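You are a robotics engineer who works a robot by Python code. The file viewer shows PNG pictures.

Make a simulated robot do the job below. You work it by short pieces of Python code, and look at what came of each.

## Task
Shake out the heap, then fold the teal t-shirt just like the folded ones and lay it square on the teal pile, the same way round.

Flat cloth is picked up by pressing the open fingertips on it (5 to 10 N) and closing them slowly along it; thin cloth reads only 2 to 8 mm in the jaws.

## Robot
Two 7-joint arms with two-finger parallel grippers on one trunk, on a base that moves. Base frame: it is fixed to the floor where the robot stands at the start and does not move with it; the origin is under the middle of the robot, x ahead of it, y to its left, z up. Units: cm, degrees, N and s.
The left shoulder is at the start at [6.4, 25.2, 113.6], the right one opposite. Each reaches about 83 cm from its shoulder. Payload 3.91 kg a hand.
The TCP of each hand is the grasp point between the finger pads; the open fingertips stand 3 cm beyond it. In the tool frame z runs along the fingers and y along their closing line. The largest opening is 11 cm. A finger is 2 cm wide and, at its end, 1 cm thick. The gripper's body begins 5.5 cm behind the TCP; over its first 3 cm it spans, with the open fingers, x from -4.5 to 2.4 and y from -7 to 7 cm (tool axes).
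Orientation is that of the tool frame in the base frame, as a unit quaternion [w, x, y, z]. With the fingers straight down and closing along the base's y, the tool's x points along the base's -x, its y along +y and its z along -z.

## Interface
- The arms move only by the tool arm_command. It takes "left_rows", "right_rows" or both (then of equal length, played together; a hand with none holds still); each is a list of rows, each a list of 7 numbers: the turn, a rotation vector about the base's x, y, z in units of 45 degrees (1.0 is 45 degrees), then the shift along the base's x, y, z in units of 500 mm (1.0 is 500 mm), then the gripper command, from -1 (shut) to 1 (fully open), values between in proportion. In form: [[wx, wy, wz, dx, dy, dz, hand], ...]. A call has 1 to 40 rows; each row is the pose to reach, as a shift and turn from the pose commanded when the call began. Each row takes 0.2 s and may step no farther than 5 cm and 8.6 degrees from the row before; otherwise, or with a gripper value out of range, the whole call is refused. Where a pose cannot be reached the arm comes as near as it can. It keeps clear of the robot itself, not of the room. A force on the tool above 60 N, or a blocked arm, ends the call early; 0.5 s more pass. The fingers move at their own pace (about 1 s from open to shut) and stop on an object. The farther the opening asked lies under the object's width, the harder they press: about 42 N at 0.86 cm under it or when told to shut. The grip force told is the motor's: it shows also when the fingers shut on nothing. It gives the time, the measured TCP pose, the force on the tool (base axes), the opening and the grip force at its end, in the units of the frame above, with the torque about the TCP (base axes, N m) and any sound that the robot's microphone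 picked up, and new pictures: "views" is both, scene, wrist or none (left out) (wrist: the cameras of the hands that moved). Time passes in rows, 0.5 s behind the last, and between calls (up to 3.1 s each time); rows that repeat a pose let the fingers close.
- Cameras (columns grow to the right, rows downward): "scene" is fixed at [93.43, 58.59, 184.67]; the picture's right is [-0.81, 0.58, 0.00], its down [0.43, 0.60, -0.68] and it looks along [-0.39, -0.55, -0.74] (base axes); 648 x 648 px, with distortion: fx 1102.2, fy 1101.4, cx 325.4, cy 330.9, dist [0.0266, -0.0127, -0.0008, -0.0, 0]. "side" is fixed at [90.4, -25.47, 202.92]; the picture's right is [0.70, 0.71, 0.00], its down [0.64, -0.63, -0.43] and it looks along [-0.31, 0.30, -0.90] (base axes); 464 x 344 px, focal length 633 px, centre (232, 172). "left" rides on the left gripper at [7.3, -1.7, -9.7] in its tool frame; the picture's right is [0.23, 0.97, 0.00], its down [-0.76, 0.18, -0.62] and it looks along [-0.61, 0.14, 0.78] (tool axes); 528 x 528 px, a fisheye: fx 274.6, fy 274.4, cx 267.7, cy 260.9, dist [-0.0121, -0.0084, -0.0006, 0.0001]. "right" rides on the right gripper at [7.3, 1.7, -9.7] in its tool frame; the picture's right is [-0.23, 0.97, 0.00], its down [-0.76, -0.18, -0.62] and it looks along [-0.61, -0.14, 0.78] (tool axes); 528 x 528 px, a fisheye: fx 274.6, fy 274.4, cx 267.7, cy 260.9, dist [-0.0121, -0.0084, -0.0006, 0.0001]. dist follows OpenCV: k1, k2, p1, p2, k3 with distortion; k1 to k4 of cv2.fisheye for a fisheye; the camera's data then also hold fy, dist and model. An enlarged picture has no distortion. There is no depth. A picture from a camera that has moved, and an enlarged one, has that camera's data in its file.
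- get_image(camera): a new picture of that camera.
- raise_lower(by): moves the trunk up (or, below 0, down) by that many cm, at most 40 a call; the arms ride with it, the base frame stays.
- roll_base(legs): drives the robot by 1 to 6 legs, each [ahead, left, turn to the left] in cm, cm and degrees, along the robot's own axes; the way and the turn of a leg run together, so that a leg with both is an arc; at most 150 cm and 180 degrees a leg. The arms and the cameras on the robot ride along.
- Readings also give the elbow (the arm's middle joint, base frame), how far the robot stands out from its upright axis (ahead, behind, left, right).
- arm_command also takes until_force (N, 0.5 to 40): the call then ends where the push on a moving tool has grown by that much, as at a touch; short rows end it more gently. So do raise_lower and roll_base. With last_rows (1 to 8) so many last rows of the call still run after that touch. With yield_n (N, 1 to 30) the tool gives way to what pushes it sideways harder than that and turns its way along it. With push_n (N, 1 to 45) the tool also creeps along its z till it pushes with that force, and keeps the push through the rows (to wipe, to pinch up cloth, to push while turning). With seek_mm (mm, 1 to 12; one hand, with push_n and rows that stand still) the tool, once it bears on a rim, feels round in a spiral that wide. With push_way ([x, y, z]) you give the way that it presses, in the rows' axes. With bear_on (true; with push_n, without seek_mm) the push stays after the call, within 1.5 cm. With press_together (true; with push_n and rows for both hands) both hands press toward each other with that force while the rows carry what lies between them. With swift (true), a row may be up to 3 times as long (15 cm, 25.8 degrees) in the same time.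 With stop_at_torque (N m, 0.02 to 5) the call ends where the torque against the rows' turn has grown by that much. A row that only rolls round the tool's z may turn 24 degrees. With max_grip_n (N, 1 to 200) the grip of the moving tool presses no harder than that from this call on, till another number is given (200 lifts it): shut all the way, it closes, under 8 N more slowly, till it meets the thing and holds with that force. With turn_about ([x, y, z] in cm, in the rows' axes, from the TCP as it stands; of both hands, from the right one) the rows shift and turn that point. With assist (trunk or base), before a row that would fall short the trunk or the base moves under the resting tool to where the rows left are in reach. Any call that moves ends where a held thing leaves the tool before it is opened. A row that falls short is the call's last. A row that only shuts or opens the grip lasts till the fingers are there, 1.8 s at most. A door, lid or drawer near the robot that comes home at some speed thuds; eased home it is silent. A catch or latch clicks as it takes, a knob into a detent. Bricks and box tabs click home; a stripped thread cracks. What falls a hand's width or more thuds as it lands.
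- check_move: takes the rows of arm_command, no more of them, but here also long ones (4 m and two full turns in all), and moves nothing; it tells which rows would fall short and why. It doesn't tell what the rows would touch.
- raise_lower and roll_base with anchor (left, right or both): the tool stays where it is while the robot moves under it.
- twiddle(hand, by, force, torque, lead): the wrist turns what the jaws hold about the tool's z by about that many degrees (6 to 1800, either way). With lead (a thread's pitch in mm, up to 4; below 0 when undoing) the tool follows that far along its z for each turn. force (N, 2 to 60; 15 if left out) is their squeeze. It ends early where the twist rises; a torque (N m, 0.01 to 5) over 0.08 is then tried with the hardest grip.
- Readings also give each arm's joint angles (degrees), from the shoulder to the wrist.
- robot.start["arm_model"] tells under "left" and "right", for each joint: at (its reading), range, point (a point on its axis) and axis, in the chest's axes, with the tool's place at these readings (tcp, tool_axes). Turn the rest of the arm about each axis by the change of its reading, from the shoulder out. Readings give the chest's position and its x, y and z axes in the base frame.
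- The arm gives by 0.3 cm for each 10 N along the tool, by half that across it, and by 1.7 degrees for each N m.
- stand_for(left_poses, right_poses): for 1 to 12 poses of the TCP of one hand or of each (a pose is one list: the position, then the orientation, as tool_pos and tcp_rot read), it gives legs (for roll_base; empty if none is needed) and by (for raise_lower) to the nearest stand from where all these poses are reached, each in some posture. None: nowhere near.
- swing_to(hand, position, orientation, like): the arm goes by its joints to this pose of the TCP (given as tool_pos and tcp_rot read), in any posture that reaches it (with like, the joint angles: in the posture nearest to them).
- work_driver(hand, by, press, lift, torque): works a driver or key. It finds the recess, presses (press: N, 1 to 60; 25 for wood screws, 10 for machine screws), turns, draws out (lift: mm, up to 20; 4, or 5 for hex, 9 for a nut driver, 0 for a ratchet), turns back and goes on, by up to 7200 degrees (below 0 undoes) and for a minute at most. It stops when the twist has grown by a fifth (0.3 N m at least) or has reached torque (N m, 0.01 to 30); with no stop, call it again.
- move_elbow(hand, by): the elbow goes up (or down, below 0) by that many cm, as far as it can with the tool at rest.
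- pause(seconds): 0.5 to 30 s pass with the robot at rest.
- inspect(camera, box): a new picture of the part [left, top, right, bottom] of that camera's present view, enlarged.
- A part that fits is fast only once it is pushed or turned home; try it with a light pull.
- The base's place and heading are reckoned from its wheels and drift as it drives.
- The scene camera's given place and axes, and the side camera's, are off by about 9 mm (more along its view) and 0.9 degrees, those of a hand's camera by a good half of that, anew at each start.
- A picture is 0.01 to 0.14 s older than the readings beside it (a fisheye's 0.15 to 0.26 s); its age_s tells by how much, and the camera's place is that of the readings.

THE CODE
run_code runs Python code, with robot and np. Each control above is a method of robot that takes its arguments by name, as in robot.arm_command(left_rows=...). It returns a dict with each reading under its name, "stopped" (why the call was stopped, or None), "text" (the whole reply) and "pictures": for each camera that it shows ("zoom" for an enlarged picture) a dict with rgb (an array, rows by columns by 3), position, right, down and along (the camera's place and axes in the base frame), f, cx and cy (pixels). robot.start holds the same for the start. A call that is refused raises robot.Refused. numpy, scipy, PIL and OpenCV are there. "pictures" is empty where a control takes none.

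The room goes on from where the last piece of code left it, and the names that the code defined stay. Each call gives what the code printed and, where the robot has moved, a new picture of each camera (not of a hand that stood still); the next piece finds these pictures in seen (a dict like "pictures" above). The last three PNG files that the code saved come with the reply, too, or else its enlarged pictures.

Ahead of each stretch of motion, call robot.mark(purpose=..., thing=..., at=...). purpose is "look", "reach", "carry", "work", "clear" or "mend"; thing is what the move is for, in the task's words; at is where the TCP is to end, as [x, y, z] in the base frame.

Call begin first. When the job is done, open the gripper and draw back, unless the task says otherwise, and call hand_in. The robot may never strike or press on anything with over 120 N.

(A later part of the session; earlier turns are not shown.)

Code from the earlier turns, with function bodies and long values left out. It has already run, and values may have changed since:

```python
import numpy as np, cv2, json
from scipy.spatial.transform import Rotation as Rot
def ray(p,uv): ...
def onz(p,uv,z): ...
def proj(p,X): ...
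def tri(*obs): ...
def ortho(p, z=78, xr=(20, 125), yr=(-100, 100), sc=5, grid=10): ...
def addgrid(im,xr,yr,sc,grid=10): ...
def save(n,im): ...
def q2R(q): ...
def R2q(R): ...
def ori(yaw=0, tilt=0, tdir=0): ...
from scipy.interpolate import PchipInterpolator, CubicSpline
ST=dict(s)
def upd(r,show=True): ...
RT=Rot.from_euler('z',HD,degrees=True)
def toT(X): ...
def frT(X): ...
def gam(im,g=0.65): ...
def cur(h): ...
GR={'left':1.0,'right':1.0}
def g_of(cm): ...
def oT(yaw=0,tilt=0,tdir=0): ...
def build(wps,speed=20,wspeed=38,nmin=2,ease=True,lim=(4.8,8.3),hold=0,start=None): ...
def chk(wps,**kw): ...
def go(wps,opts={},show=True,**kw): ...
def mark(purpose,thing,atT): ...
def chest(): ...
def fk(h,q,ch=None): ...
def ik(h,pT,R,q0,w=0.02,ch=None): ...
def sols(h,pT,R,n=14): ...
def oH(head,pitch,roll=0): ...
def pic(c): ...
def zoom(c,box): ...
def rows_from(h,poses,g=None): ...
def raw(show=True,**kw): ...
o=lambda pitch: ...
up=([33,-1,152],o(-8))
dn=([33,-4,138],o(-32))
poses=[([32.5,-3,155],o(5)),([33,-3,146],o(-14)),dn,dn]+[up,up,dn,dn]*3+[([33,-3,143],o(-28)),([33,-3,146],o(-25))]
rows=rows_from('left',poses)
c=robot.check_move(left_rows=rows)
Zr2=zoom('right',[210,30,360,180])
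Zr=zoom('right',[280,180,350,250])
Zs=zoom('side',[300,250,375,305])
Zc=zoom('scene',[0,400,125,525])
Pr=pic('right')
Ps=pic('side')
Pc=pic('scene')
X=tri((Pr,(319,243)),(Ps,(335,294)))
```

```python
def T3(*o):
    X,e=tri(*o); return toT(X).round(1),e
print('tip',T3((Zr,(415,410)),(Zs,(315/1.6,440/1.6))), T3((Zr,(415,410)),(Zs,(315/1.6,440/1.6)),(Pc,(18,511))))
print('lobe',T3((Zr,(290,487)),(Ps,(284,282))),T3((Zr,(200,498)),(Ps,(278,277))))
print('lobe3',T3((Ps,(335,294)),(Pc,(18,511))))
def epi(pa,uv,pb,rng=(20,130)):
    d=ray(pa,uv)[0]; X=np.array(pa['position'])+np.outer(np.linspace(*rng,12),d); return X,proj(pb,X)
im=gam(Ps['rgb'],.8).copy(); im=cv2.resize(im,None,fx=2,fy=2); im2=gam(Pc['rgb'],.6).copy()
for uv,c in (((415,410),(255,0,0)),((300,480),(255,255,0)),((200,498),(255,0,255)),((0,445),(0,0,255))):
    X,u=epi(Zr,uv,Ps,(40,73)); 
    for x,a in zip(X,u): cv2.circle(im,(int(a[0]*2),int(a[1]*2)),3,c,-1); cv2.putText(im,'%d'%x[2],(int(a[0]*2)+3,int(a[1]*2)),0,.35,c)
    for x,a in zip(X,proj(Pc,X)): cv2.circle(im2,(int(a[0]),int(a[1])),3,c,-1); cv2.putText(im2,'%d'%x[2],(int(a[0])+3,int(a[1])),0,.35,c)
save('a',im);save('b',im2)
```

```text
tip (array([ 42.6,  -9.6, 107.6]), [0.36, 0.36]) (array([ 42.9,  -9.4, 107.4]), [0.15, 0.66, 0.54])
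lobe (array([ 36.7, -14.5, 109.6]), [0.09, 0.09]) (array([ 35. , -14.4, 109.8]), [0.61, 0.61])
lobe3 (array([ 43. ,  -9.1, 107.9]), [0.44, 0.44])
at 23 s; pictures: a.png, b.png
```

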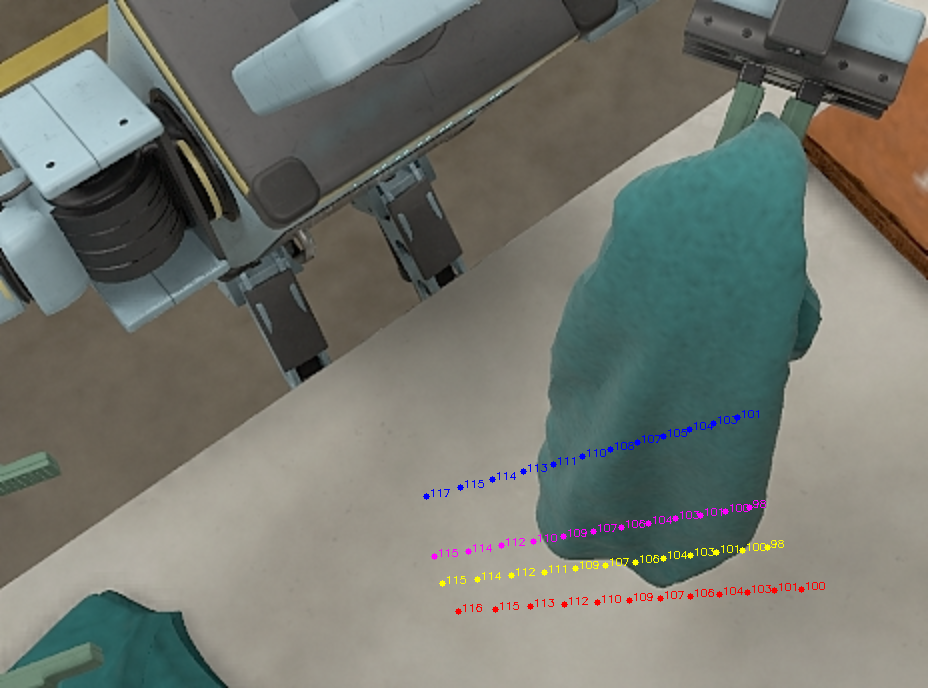

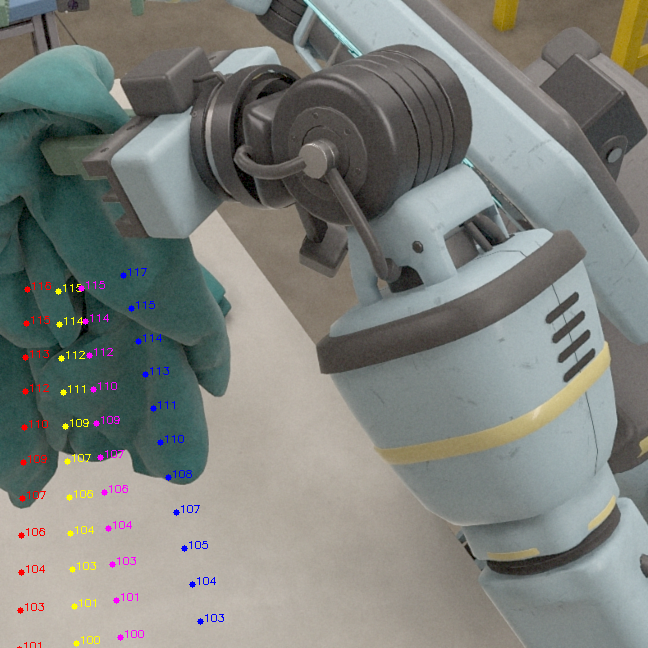

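```python
wR=[([32.5,-27,113.5],oH(80,5,180),11),([35.3,-12.7,112.5],oH(82,5,180),11)]
r=chk({'right':wR})
if 'every row' in r['text']:
    mark('reach','hem of the teal t-shirt',wR[-1][0])
    r=go({'right':wR},speed=18)
```

```text
12 rows: every row is in reach
stopped: None t 25.9
  left [75.0, 10.12, 146.02] T [ 33.   -3.1 146. ] F [-0.2, -1.1, -1.5] gap 1.15 gf 39.8 J [147.6, 18.9, -56.7, 79.1, 99.3, -71.6, 16.4]
  right [76.2, 0.27, 112.5] T [ 35.3 -12.7 112.5] F [-1.5, -0.7, 1.0] gap 11.01 gf 0.1 J [115.8, 59.7, -93.8, 111.2, 14.3, 31.5, -106.4]
  >> ["right joints allow a turn about the tool's z of: [310.0, -130.0]"]
at 26 s; pictures: scene, right, side
```

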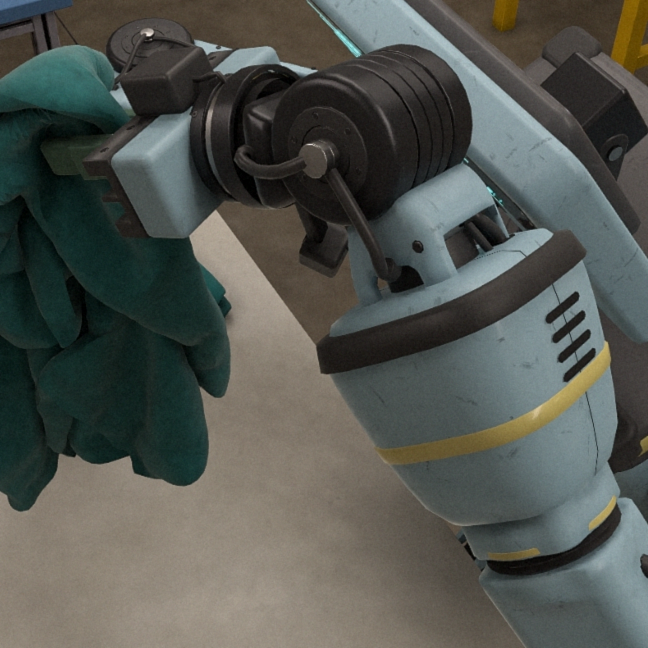

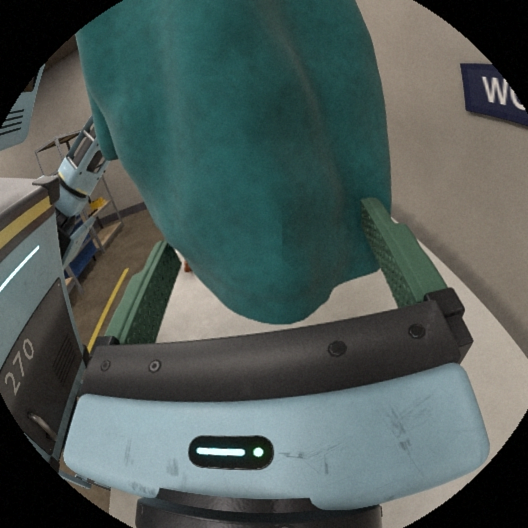

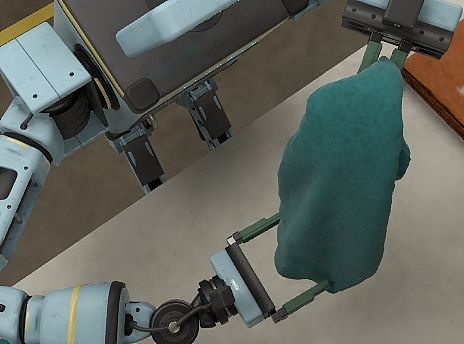

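```python
w1={'right':[([35,-25,134],oH(78,10,180),0),([34,-19,158],oH(74,15,180),0)],
    'left':[([33,2,141],oH(-62,-25),0),([33,2,132],oH(-65,-28),0)]}
w2={'right':[([34,-17,161],oH(73,17,180),0),([33,-10,163],oH(70,20,180),0)],
    'left':[([30,16,128],oH(-68,-25),11),([24,32,113],oH(-70,-15),11)]}
r=chk({h:w1[h]+w2[h] for h in w1})
if 'every row' in r['text']:
    mark('work','hem of the teal t-shirt',[35.3,-12.7,112.5])
    r=go({'right':[([35.3,-12.2,112.5],None,0)]},nmin=5,hold=2,ease=False)
    if ST['right_finger_gap']>0.1:
        mark('carry','hem of the teal t-shirt',w1['right'][-1][0])
        r=go(w1,speed=20)
```

```text
26 rows: every row is in reach
stopped: None t 29.7
  left [74.99, 10.13, 146.02] T [ 33.  -3. 146.] F [-0.4, -1.0, -1.5] gap 1.15 gf 39.5 J [147.6, 18.9, -56.7, 79.1, 99.3, -71.6, 16.4]
  right [76.22, 0.72, 112.55] T [ 35.3 -12.2 112.6] F [-1.4, -0.7, 0.8] gap 0.64 gf 12.4 J [115.5, 59.2, -93.4, 111.5, 14.3, 30.7, -106.4]
  >> ["right joints allow a turn about the tool's z of: [310.0, -130.0]"]
stopped: None t 33.2
  left [75.54, 15.08, 132.31] T [ 32.9   1.9 132.3] F [-1.4, -4.1, 5.9] gap 1.15 gf 39.0 J [130.5, 34.4, -56.2, 104.0, 99.2, -64.9, 14.5]
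  right [74.17, -5.62, 157.78] T [ 34.  -18.8 157.8] F [-0.7, 2.6, -6.6] gap 0.64 gf 13.7 J [157.2, 45.2, -78.8, 73.4, -14.4, 41.4, -36.2]
  >> ["left joints allow a turn about the tool's z of: [180.0, -160.0]", "right joints allow a turn about the tool's z of: [220.0, -160.0]"]
at 33 s; pictures: scene, right, left, side
```

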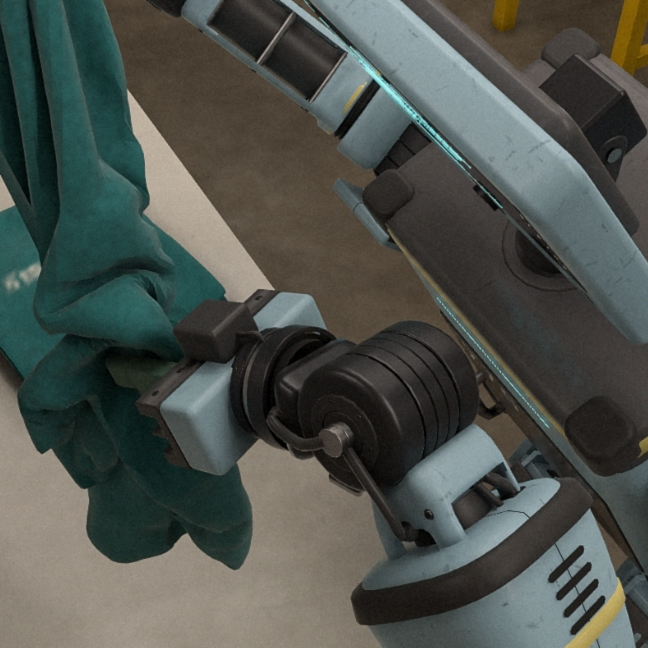

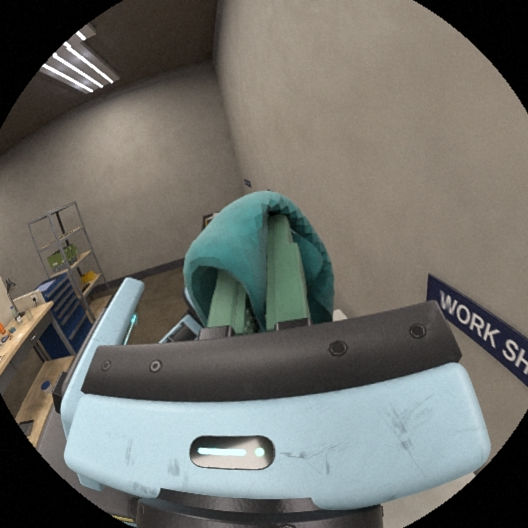

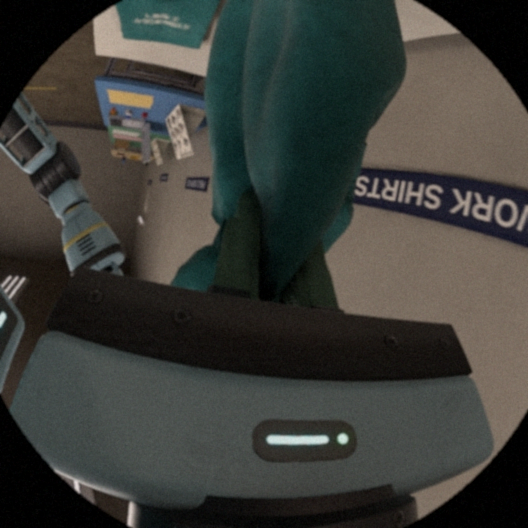

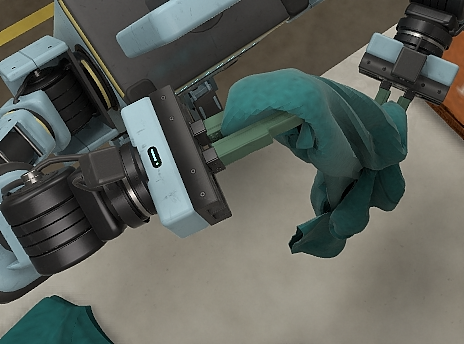

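```python
mark('clear','the teal t-shirt',[24,32,113])
w2={'right':[([34,-18.5,158],None,0),([34,-17,161],oH(73,17,180),0),([33,-10,163],oH(70,20,180),0)],
    'left':[([32.5,3,133],None,9),([30,16,130],oH(-68,-25),11),([24,32,113],oH(-70,-15),11)]}
rows=build({h:w2[h][1:] for h in w2},speed=20)
pre={k:[[0,0,0,0,0,0,(1 if k=='left_rows' else -1)]]*3 for k in rows}
for rr in rows['left_rows']: rr[6]=1
r=raw(**{k:pre[k]+rows[k] for k in rows})
o=lambda pitch:oH(70,pitch,180)
up=([33,-8,168],o(28)); dn=([33,-12,155],o(10))
poses=[([33,-11,159],o(15)),dn]+[up,up,dn,dn]*2+[([33,-11,160],o(16)),([33,-10,163],o(20))]
rows=rows_from('right',poses)
c=robot.check_move(right_rows=rows); print(c['text'])
if 'every row' in c['text']:
    mark('work','shake out the teal t-shirt',[33,-10,163])
    r=raw(right_rows=rows,swift=True)
```

```text
stopped: None t 38.7
  left [70.23, 45.99, 112.73] T [ 24.1  32.  112.7] F [-0.5, -1.0, -0.7] gap 11.01 gf 0.1 J [100.0, 102.0, -67.9, 121.5, 163.8, -52.7, -73.6]
  right [74.12, 2.98, 163.22] T [ 32.9 -10.2 163.2] F [-1.6, -0.8, -0.6] gap 0.64 gf 12.6 J [161.9, 34.6, -79.7, 72.2, -21.8, 25.4, -27.1]
every row is in reach
stopped: None t 42.4
  left [70.28, 45.98, 112.67] T [ 24.1  32.  112.7] F [-0.7, -1.1, -0.6] gap 11.01 gf 0.1 J [99.9, 101.9, -67.6, 121.5, 163.6, -52.7, -73.4]
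  right [74.24, 3.3, 163.0] T [ 33.   -9.9 163. ] F [-1.4, -0.5, -0.8] gap 0.61 gf 12.0 J [159.1, 33.5, -74.2, 71.5, -31.1, 27.8, -21.6]
at 43 s; pictures: scene, right, left, side
```

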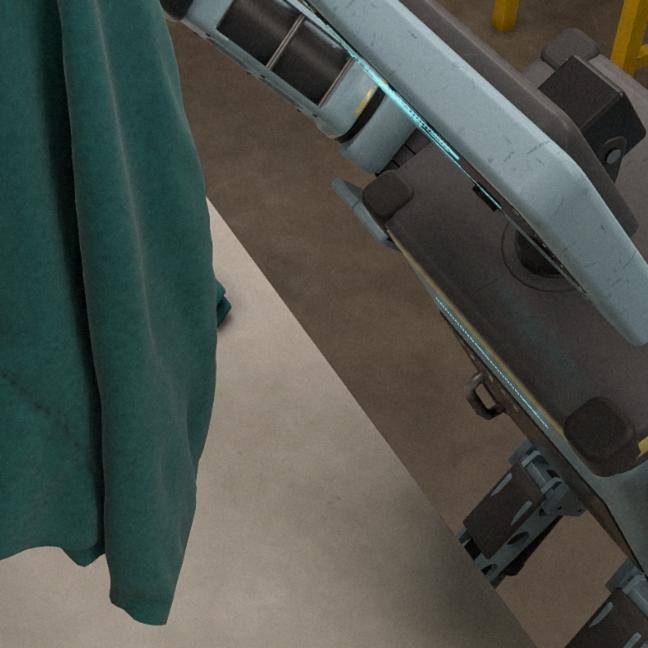

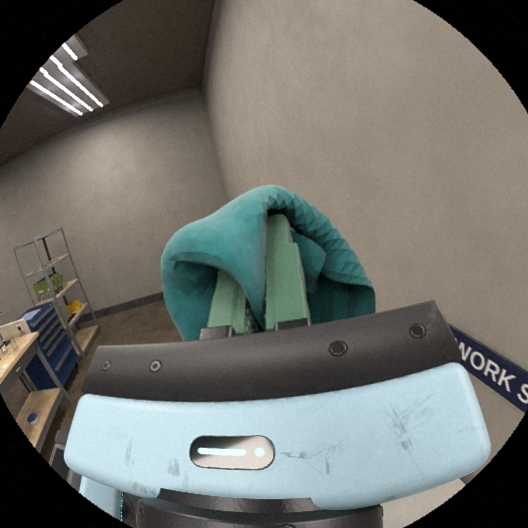

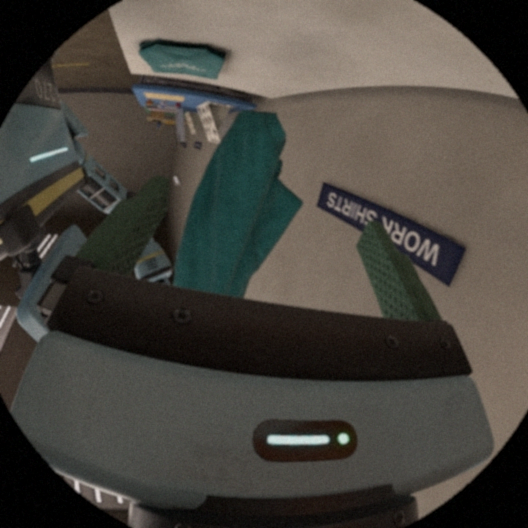

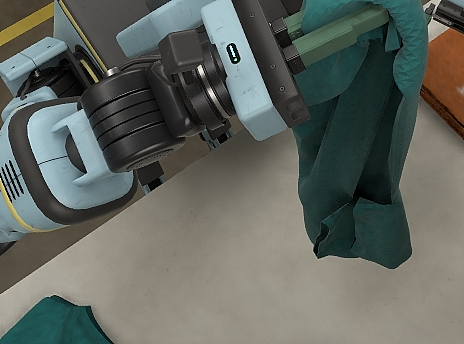

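```python
Pl=pic('left');Ps=pic('side');Pc=pic('scene')
Zl=zoom('left',[150,95,340,305]); Zl2=zoom('left',[200,100,315,225]); Zs=zoom('side',[280,150,430,280]); Zc=zoom('scene',[0,340,260,640])
save('a',np.hstack([gam(Zl['rgb'],.55)[::-1,::-1],gam(Zl2['rgb'],.55)[::-1,::-1]])); save('b',gam(Zc['rgb'],.55)); save('c',cv2.resize(gam(Zs['rgb'],.7),None,fx=1.8,fy=1.8))
```

```text
at 49 s; pictures: a.png, b.png, c.png
```

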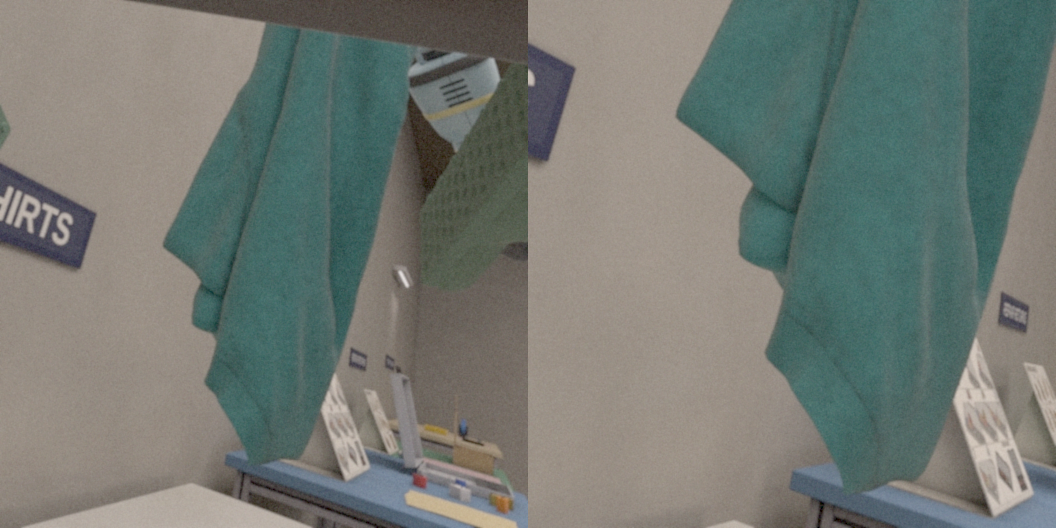

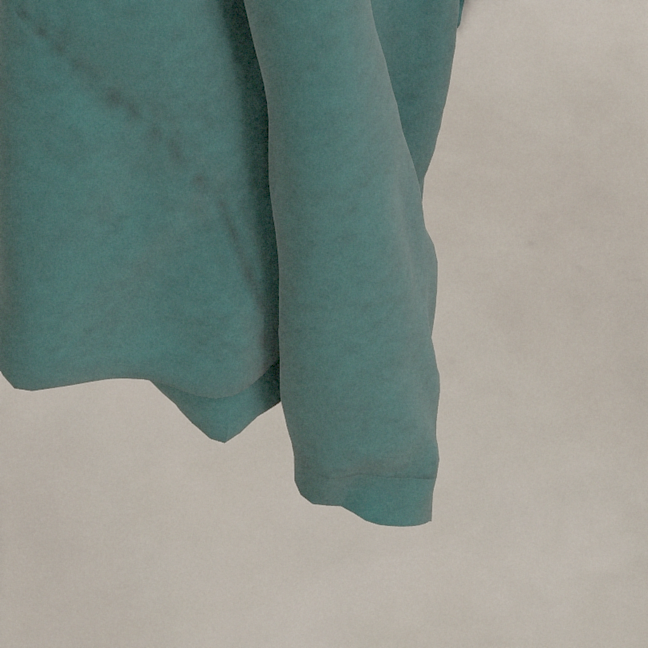

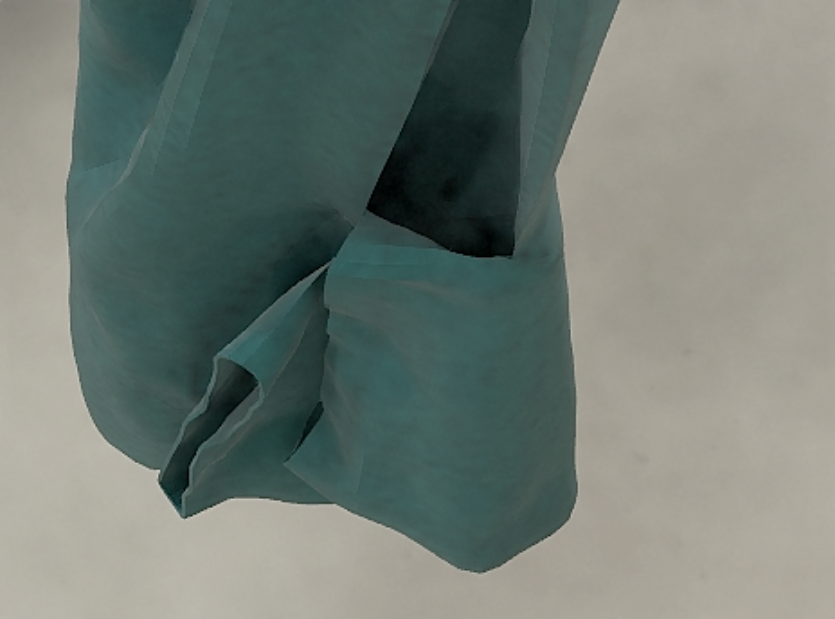

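```python
fl=lambda u,v:(527-u,527-v)
L2=lambda u,v:(Zl2,fl(u-528,v)); S=lambda u,v:(Zs,(u/1.8,v/1.8)); C=lambda u,v:(Zc,(u,v))
for n,o in dict(tipA=[L2(680,115),S(480,572)],tipB=[L2(680,115),S(185,517)],tipC=[L2(680,115),C(20,390)],tipD=[L2(680,115),S(290,462)],
  cuffLow=[L2(848,492),C(431,521)],cuffLow2=[L2(848,492),C(300,495)],cuffUp=[L2(768,355),C(300,495)],cuffUp2=[L2(768,355),C(431,521)],
  neck=[C(225,440),S(185,517)],neck2=[C(225,440),L2(748,262)],neck3=[C(225,440),S(290,462)],lobe=[C(20,390),S(480,572)],lobe2=[C(20,390),S(575,500)],
  x=[L2(768,355),S(185,517)],x2=[L2(848,492),S(185,517)],x3=[L2(748,262),S(185,517)],x4=[L2(768,355),S(218,357)]).items():
    print(n,T3(*o))
```

```text
tipA (array([ 44.1,  -4.7, 114.9]), [0.64, 0.64])
tipB (array([ 41.3,  -8.6, 115.3]), [5.02, 5.02])
tipC (array([ 44.7,  -3.8, 114.8]), [0.26, 0.26])
tipD (array([ 40.8,  -5.3, 114.8]), [3.84, 3.84])
cuffLow (array([ 31.7,  -0.4, 101. ]), [0.72, 0.72])
cuffLow2 (array([34.5, -5.4, 99.7]), [2.02, 2.02])
cuffUp (array([ 36.4,  -1.6, 104.8]), [0.54, 0.54])
cuffUp2 (array([ 33.6,   2.8, 105.6]), [0.52, 0.52])
neck (array([ 36.4,  -7.1, 102.1]), [1.85, 1.85])
neck2 (array([ 38.6,  -2.8, 108.4]), [0.32, 0.32])
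neck3 (array([ 37.3,  -4.3, 106.2]), [1.32, 1.32])
lobe (array([ 44.2,  -4.6, 113.7]), [0.69, 0.69])
lobe2 (array([ 44.4,  -2.1, 117.1]), [0.48, 0.48])
x (array([ 36.5,  -7.4, 104.7]), [1.55, 1.55])
x2 (array([ 33.6,  -6.8, 100.1]), [0.68, 0.68])
x3 (array([ 38. ,  -8.2, 108.7]), [2.41, 2.41])
x4 (array([ 33.7,  -2.6, 105.2]), [2.38, 2.38])
at 49 s; pictures: none, as the robot has not moved
```

```python
Zs2=zoom('side',[270,0,450,215]); Zc2=zoom('scene',[0,0,330,380]); Zl3=zoom('left',[225,103,295,173]); Zl4=zoom('left',[235,150,315,270])
save('a',np.hstack([gam(Zl3['rgb'],.55)[::-1,::-1],gam(Zl4['rgb'],.55)[::-1,::-1]])); save('b',gam(Zc2['rgb'],.55)); save('c',cv2.resize(gam(Zs2['rgb'],.6),None,fx=2,fy=2))
```

```text
at 51 s; pictures: a.png, b.png, c.png
```

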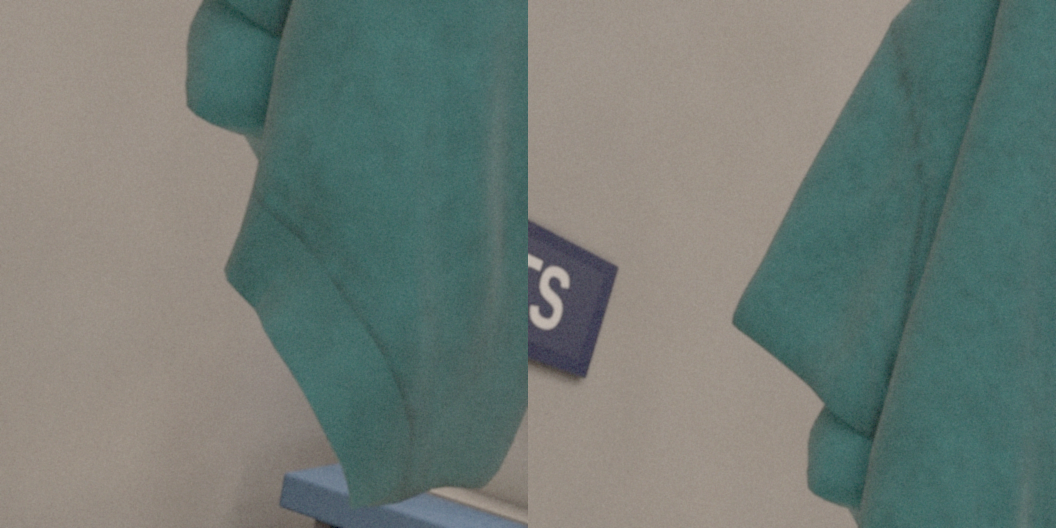

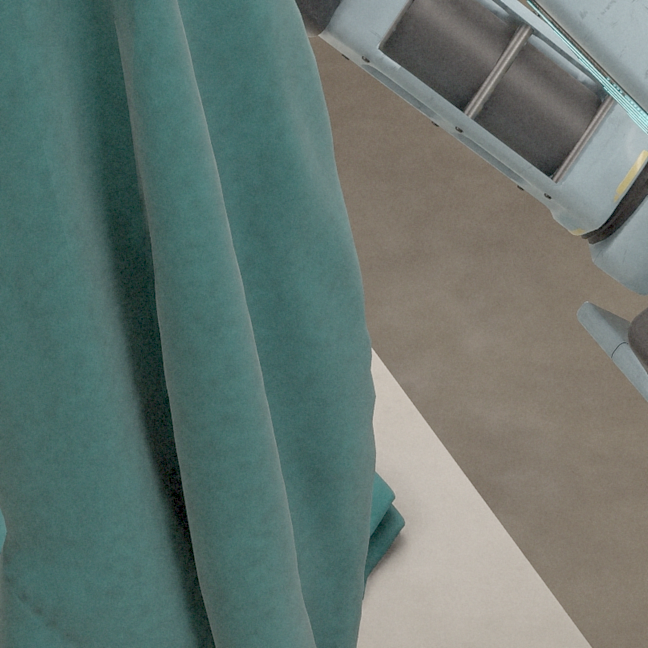

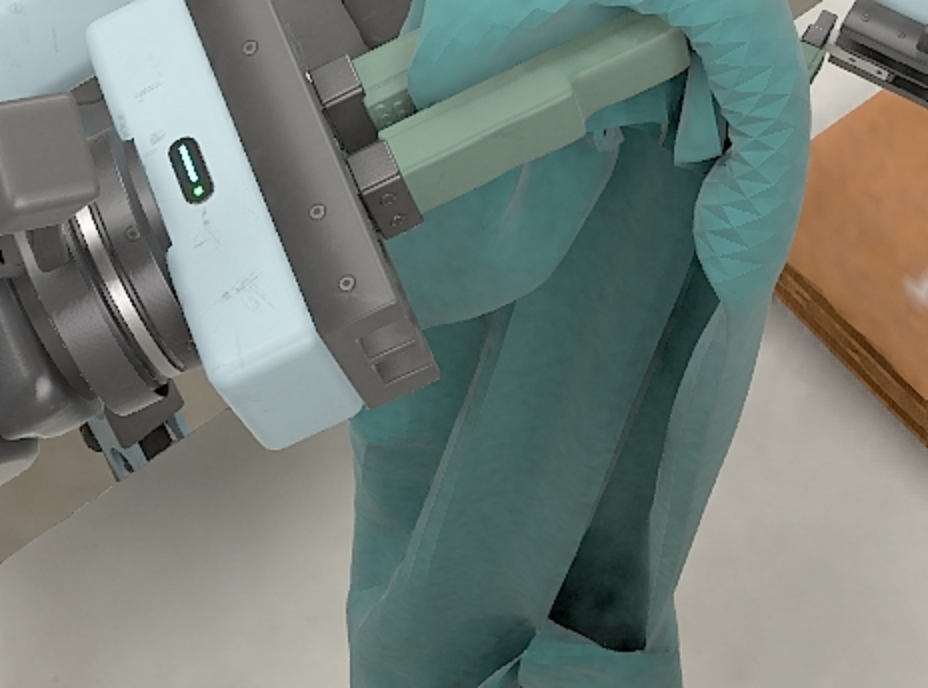

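```python
print(ST['chest position'],ST['trunk travel left (down, up)'],toT(Pl['position']))
for z in (102,106,110):
    print(z,[toT(onz(Zs,(u/1.8,v/1.8),z)).round(1).tolist() for u,v in((70,200),(72,330),(100,440),(160,470),(185,517),(218,357),(330,260))])
for pitch in (50,75):
  for roll in (0,90,-90):
    print(pitch,roll); sols('left',[31,-3,106],oH(-60,pitch,roll),6)
```

```text
[32.63, 16.84, 114.43] [-39.9, 11.5] [ 18.58790348  42.07601626 108.27      ]
102 [[22.8, -2.6, 102.0], [26.8, -5.8, 102.0], [30.6, -7.7, 102.0], [32.7, -6.7, 102.0], [34.6, -7.2, 102.0], [30.8, -2.4, 102.0], [30.4, 3.3, 102.0]]
106 [[24.0, -4.0, 106.0], [27.8, -7.0, 106.0], [31.5, -8.8, 106.0], [33.5, -7.9, 106.0], [35.3, -8.3, 106.0], [31.6, -3.7, 106.0], [31.3, 1.7, 106.0]]
110 [[25.2, -5.3, 110.0], [28.8, -8.2, 110.0], [32.3, -10.0, 110.0], [34.3, -9.1, 110.0], [36.0, -9.5, 110.0], [32.5, -5.1, 110.0], [32.2, 0.1, 110.0]]
50 0
   [  49.   16.  -48.  107. -159.  -32. -169.] elbow [ 6. 31. 84.]
   [ 40.   5. -35. 107. -15.  31.  41.] elbow [ 2. 25. 82.]
   [ 40.   6. -36. 107. -12.  31.  38.] elbow [ 2. 26. 82.]
   [ 48.  15. -47. 107.  18.  31.  14.] elbow [ 6. 30. 84.]
   [ 58.  22. -60. 107.  42.  38.  -5.] elbow [10. 34. 87.]
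50 90
   [  84.   28.  -91.  107. -108.  -60.   66.] elbow [18. 37. 97.]
   [ 39.   4. -33. 107. -19.  31. -46.] elbow [ 1. 25. 81.]
   [ 48.  15. -46. 107.  16.  31. -75.] elbow [ 5. 30. 84.]
   [ 56.  21. -57. 107.  39.  36. -93.] elbow [ 9. 34. 86.]
   [ 29. -20. -13. 107. 117. -50. 166.] elbow [-4. 12. 83.]
   [ 35.  -2. -28. 107. 147. -35. 146.] elbow [-1. 21. 81.]
50 -90
   [  64.   25.  -66.  107. -129.  -42. -102.] elbow [11. 35. 89.]
   [ 50.  16. -49. 107.  23.  32.  99.] elbow [ 6. 31. 84.]
   [ 63.  24. -66. 107.  51.  42.  78.] elbow [11. 35. 89.]
   [ 66.  26. -70. 107.  55.  44.  75.] elbow [12. 36. 90.]
   [ 29. -20. -13. 107. 117. -50. -14.] elbow [-4. 12. 83.]
75 0
   [  52.    4.  -49.   88. -161.  -64. -169.] elbow [ 8. 24. 84.]
   [ 43.  -7. -34.  88.  -3.  62.  28.] elbow [ 3. 18. 83.]
   [ 45.  -4. -37.  88.   2.  62.  24.] elbow [ 4. 20. 83.]
   [ 51.   3. -47.  88.  16.  63.  13.] elbow [ 7. 23. 84.]
   [ 60.   9. -60.  88.  33.  68.   1.] elbow [11. 27. 86.]
75 90
   [  83.   15.  -92.   88. -119.  -87.   74.] elbow [19. 30. 95.]
   [ 42.  -8. -31.  88.  -7.  62. -59.] elbow [ 3. 17. 83.]
   [ 51.   3. -47.  88.  17.  63. -77.] elbow [ 7. 23. 84.]
   [ 59.   9. -60.  88.  32.  68. -88.] elbow [11. 27. 86.]
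   [ 36. -20. -18.  88. 153. -66. 135.] elbow [-0. 12. 83.]
   [ 38. -15. -24.  88. 161. -64. 130.] elbow [ 1. 14. 83.]
75 -90
   [  65.   12.  -68.   88. -139.  -72.  -94.] elbow [13. 28. 88.]
   [ 50.   2. -46.  88.  15.  63. 104.] elbow [ 7. 23. 84.]
   [ 56.   7. -55.  88.  26.  66.  96.] elbow [10. 26. 85.]
   [ 66.  12. -69.  88.  42.  72.  85.] elbow [14. 28. 89.]
   [ 68.  13. -71.  88.  44.  73.  84.] elbow [14. 28. 89.]
at 51 s; pictures: none, as the robot has not moved
```

```python
def curve_tri(pa,uv,pb,poly):
    poly=np.array(poly,float); pts=np.vstack([np.linspace(poly[i],poly[i+1],20) for i in range(len(poly)-1)])
    best=min((tri((pa,uv),(pb,q)) for q in pts),key=lambda r:r[1][0]); return toT(best[0]).round(1),best[1]
edgeL=[fl(u-528,v) for u,v in((735,322),(790,368),(825,403),(850,427),(875,436))]
for uv in((20,390),(80,385),(150,380),(215,398),(260,380)):
    print(uv,curve_tri(Zc,uv,Zl4,edgeL))
for roll in(90,-90): print(roll,RT.inv().apply(oH(-90,45,roll).apply([1,0,0])).round(2))
```

```text
(20, 390) (array([ 44.8,  -3.7, 114.9]), [0.08, 0.08])
(80, 385) (array([ 43. ,  -3.4, 114.1]), [0.0, 0.0])
(150, 380) (array([ 40.7,  -3.2, 113. ]), [0.01, 0.01])
(215, 398) (array([ 38.9,  -1.9, 112.2]), [0.0, 0.0])
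(260, 380) (array([ 37.1,  -2.4, 111.3]), [0.01, 0.01])
90 [ 1. -0. -0.]
-90 [-1.  0.  0.]
at 51 s; pictures: none, as the robot has not moved
```

```python
Rg=oH(-88,42,-90); fT=RT.inv().apply(Rg.apply([0,0,1])); G=np.array([41.6,-2.5,114.0]); pre=G-8*fT
sols('left',pre,Rg,8)
wL=[([34,20,107],oH(-80,15,-45),8),(pre,Rg,5.5)]
r=chk({'left':wL+[(G,Rg,5.5)]})
```

```text
[  91.   31.  -80.   81. -144.  -61.  -44.] elbow [ 19.  39. 101.]
   [  92.   31.  -81.   81. -142.  -61.  -45.] elbow [ 19.  39. 101.]
   [  58.   -3.   -8.   81.  -51.   67. -169.] elbow [12. 22. 87.]
   [  58.   -3.   -8.   81.  -51.   67. -169.] elbow [12. 22. 87.]
   [ 83.  29. -67.  81.  24.  57. 143.] elbow [18. 38. 98.]
   [ 94.  32. -85.  81.  41.  62. 133.] elbow [ 19.  39. 102.]
   [ 59. -20.  14.  81. 107. -84.  20.] elbow [11. 13. 89.]
   [ 59.  -0. -11.  81. 134. -65.   9.] elbow [12. 23. 87.]
18 rows: left hand would fall short: row 3, 4, 5, 6, 7, 8, 9, 10, 11, 12, 13, 14, 15, 16, 17, 18 (row 3: joint 1, 5 at its end (1 is at the shoulder); short by 0.4 cm and 1.0 degrees; another posture of the arm reaches the last pose; with assist the robot looks for a place from which the rows are in reach)
at 51 s; pictures: scene, side
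```

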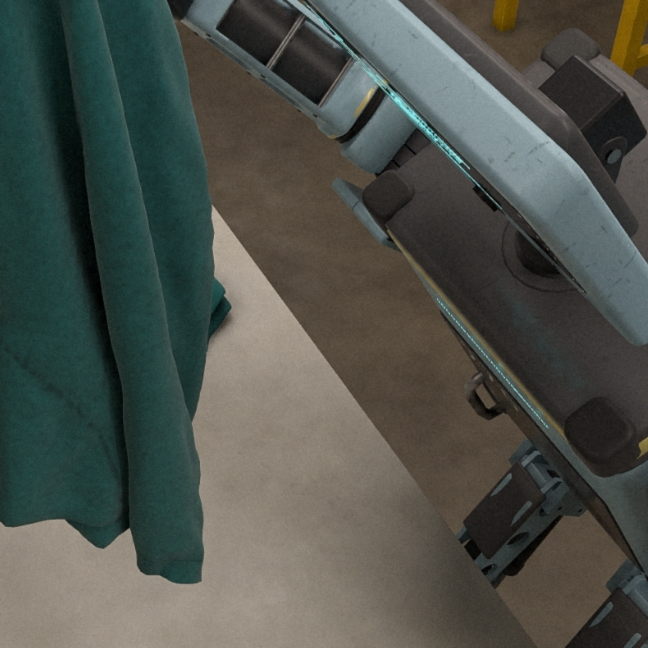

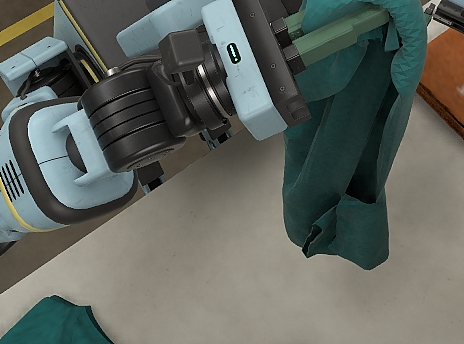

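```python
Rg=oH(-88,42,90); pre=G-10*fT
q1,e=ik('left',pre,Rg,[90,32,-78,81,34,60,-42]); print(q1.round(),e)
q0=np.array(ST['left_joint angles'])
for u in np.linspace(0,1,9):
    p,R,pts=fk('left',q0+(q1-q0)*u); print(round(u,2),toT(p).round(),'elbow',toT(pts[3]).round(),'wrist',toT(pts[5]).round())
def tealmask(im):
    im=cv2.GaussianBlur(im,(0,0),1).astype(int); return (im[...,1]-im[...,0]>12)&(im[...,2]-im[...,0]>6)
upd(robot.pause(seconds=6),False)
for i in range(5):
    r=robot.pause(seconds=0.5); m=tealmask(pic('scene')['rgb'])[430:,:300]; ys,xs=np.nonzero(m); m2=tealmask(pic('side')['rgb'])[180:,250:]; y2,x2=np.nonzero(m2)
    print(r['t'],xs.max(),ys.max()+430,x2.mean().round(1)+250,y2.max()+180)
```

```text
[ 88.  32. -78.  80.  34.  62. -43.] 3.515927387611145e-05
0.0 [ 24.  32. 113.] elbow [-12.  57. 116.] wrist [ 18.  49. 118.]
0.12 [ 32.  33. 109.] elbow [ -7.  57. 114.] wrist [ 22.  48. 115.]
0.25 [ 40.  33. 107.] elbow [ -2.  57. 112.] wrist [ 27.  46. 113.]
0.38 [ 46.  33. 107.] elbow [  2.  55. 110.] wrist [ 30.  43. 110.]
0.5 [ 50.  30. 107.] elbow [  6.  53. 108.] wrist [ 34.  39. 107.]
0.62 [ 52.  25. 108.] elbow [ 10.  51. 106.] wrist [ 37.  35. 103.]
0.75 [ 51.  19. 109.] elbow [ 13.  47. 104.] wrist [ 39.  30. 100.]
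0.88 [ 47.  12. 109.] elbow [ 16.  44. 102.] wrist [40. 25. 97.]
1.0 [ 41.   5. 107.] elbow [ 18.  39. 100.] wrist [41. 19. 95.]
57.5 203 583 334.8 269
58.0 202 583 334.7 269
58.5 201 584 335.0 270
59.1 201 586 334.8 271
59.6 200 586 334.5 271
at 60 s; pictures: scene, side
```

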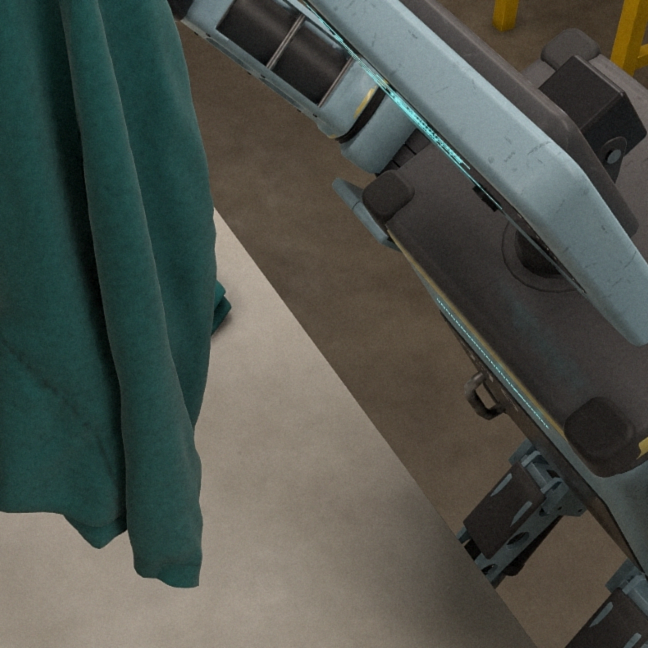

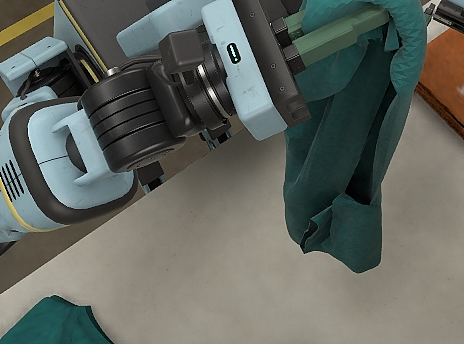

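```python
Zl=zoom('left',[215,105,325,255]); Zs=zoom('side',[270,160,410,280]); Zc=zoom('scene',[0,340,260,640])
save('a',cv2.resize(gam(Zl['rgb'],.55)[::-1,::-1],None,fx=1.5,fy=1.5)); save('b',gam(Zc['rgb'],.55)); save('c',cv2.resize(gam(Zs['rgb'],.7),None,fx=1.8,fy=1.8))
```

```text
at 60 s; pictures: a.png, b.png, c.png
```

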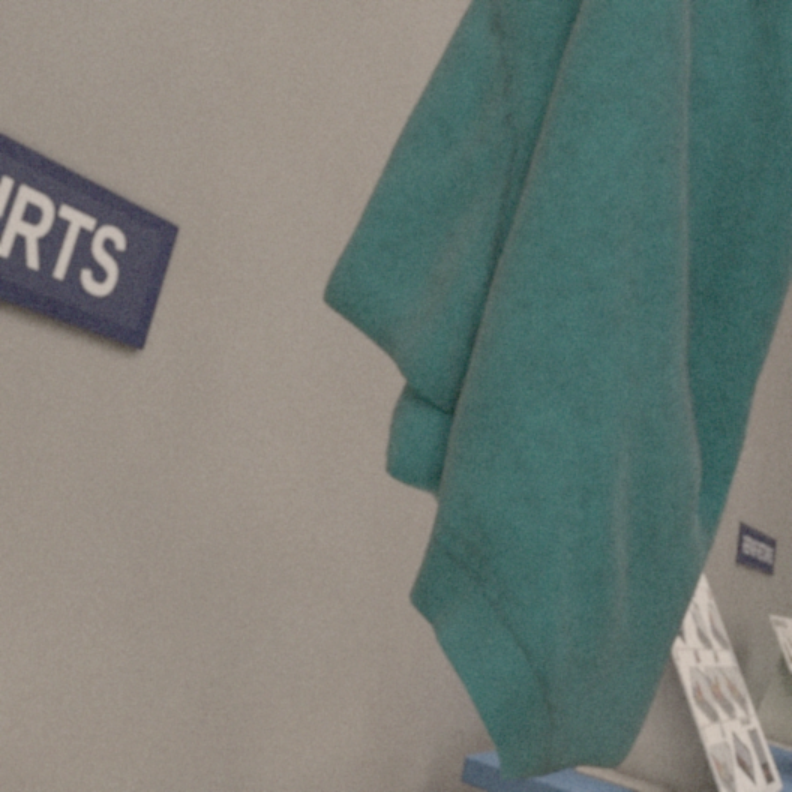

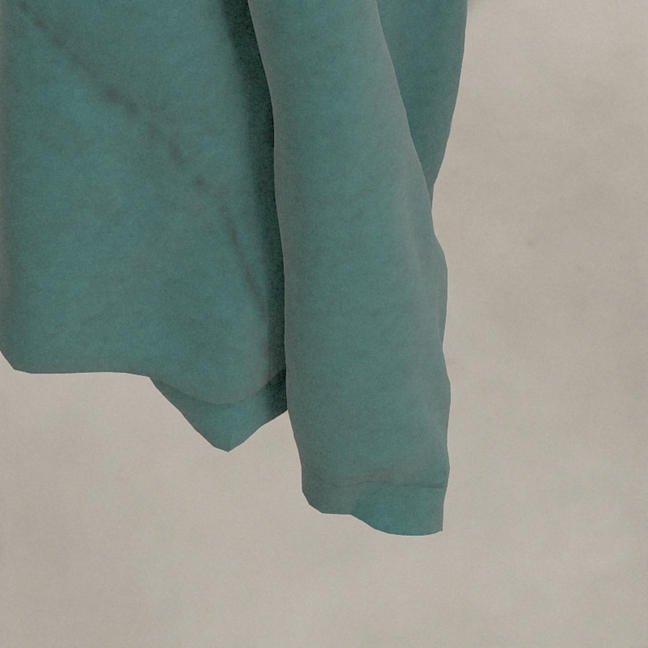

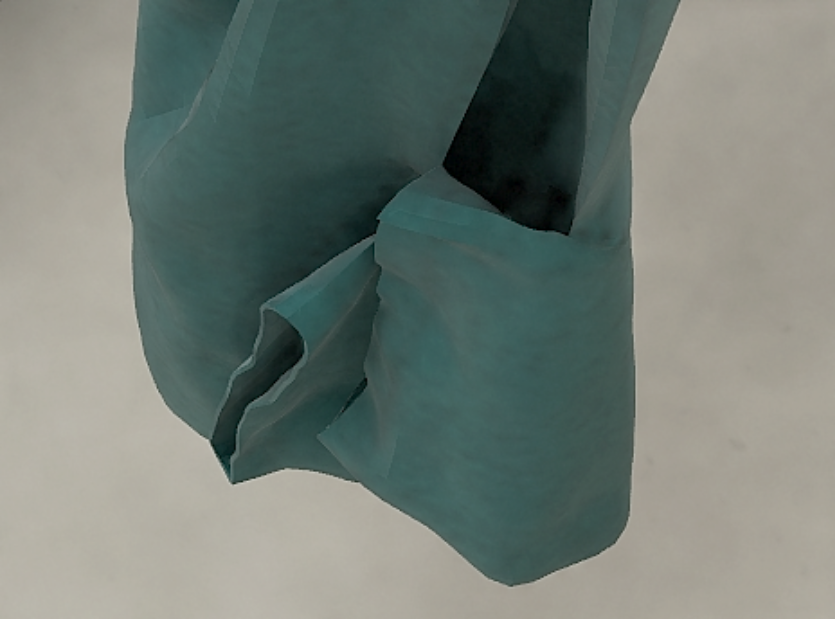

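```python
edgeL=[fl(u/1.5,v/1.5) for u,v in((324,298),(365,333),(392,358),(410,385),(435,406),(452,413))]
E=[curve_tri(Zc,uv,Zl,edgeL) for uv in((18,369),(80,372),(150,377),(225,404),(265,385))]
for e in E: print(e)
G=(E[1][0]+E[2][0])/2+np.array([0,0.7,0.6]); print(G)
pre=G-9*fT
q1,e=ik('left',pre,Rg,[90,32,-78,81,34,60,-42]); print(q1.round(),e)
mark('reach','sleeve of the teal t-shirt',pre)
r=upd(robot.swing_to(hand='left',position=frT(pre).tolist(),orientation=R2q(Rg),like=q1.tolist()))
```

```text
(array([ 44.6,  -4.7, 114.7]), [0.11, 0.11])
(array([ 42.8,  -4. , 114. ]), [0.01, 0.01])
(array([ 40.7,  -3.3, 113. ]), [0.01, 0.01])
(array([ 38.6,  -1.7, 112. ]), [0.0, 0.0])
(array([ 37. ,  -2.2, 111.2]), [0.0, 0.0])
[ 41.75  -2.95 114.1 ]
[ 89.  31. -78.  80.  34.  61. -43.] 2.5590113925937678e-05
Traceback (most recent call last):
  File "code35", line 9, in <module>
    r=upd(robot.swing_to(hand='left',position=frT(pre).tolist(),orientation=R2q(Rg),like=q1.tolist()))
          ~~~~~~~~~~~~~~^^^^^^^^^^^^^^^^^^^^^^^^^^^^^^^^^^^^^^^^^^^^^^^^^^^^^^^^^^^^^^^^^^^^^^^^^^^^^
Refused: it found no way there; nothing moved
at 60 s; pictures: scene, side
```

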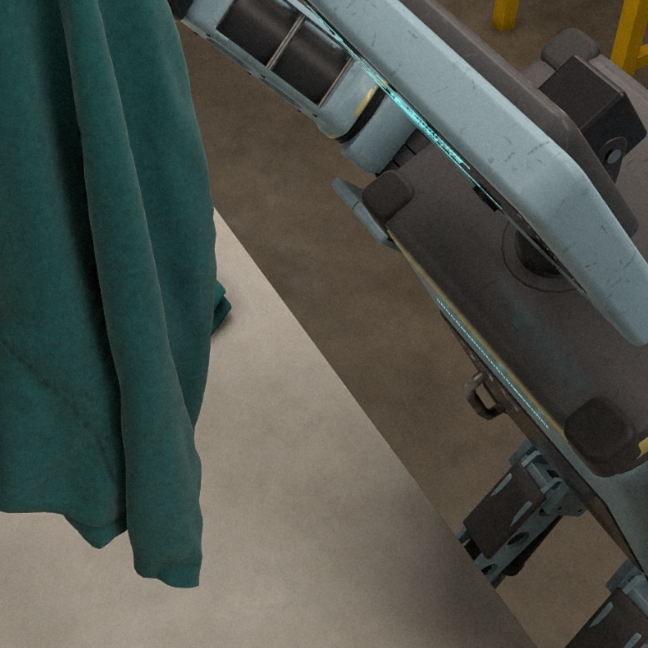

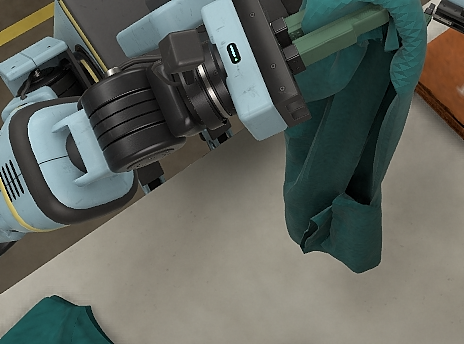

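```python
def jpath(h,qs,n):
    qs=np.array(qs,float); t=np.linspace(0,1,len(qs)); u=np.arange(1,n+1)/n
    Q=PchipInterpolator(t,qs)(u) if len(qs)>2 else qs[0]+np.outer(u,qs[1]-qs[0])
    out=[]
    for q in Q:
        p,R,_=fk(h,q); out.append((toT(p),Rot.from_matrix(R)))
    return out
q0=np.array(ST['left_joint angles'])
for n in (20,):
    rows=rows_from('left',jpath('left',[q0,q1],n)); print(robot.check_move(left_rows=rows)['text'])
qm=(q0+q1)/2
for j5 in (140,100,60):
    qa=qm.copy();qa[5]=0; qa[4]=j5; qa[6]=qm[6]+(j5-qm[4])*0
    rows=rows_from('left',jpath('left',[q0,qa,q1],24)); print(j5,robot.check_move(left_rows=rows)['text'])
```

```text
every row is in reach
140 every row is in reach
100 every row is in reach
60 every row is in reach
at 60 s; pictures: scene, side
```

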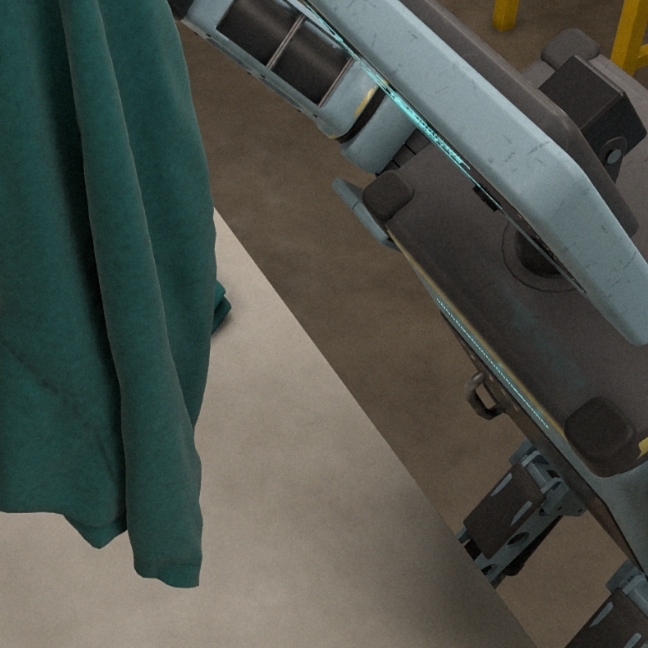

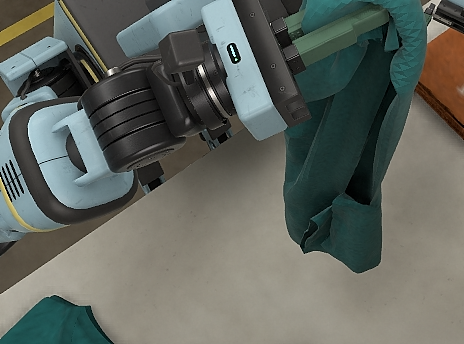

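```python
ps=jpath('left',[q0,q1],8)
wL=[(p,R,11-5.5*(i+1)/8) for i,(p,R) in enumerate(ps)]
r=chk({'left':wL},speed=20,wspeed=38)
if 'every row' in r['text']:
    mark('reach','sleeve of the teal t-shirt',pre)
    r=go({'left':wL},speed=20,wspeed=38); print(toT(ST['left_elbow']))
```

```text
20 rows: every row is in reach
stopped: None t 64.0
  left [84.22, 15.86, 108.08] T [ 41.5   3.7 108.1] F [-1.2, -1.3, -1.7] gap 5.6 gf 0.0 J [57.9, -5.4, -4.2, 80.5, 126.1, -70.3, -168.0]
  right [74.22, 3.27, 162.99] T [ 33.   -9.9 163. ] F [-1.1, -0.6, -0.4] gap 0.61 gf 12.1 J [159.1, 33.7, -74.3, 71.7, -31.2, 27.6, -21.6]
  >> ["left joints allow a turn about the tool's z of: [10.0, -360.0]"]
[11.37802682 20.5679485  86.7       ]
at 64 s; pictures: scene, left, side
```

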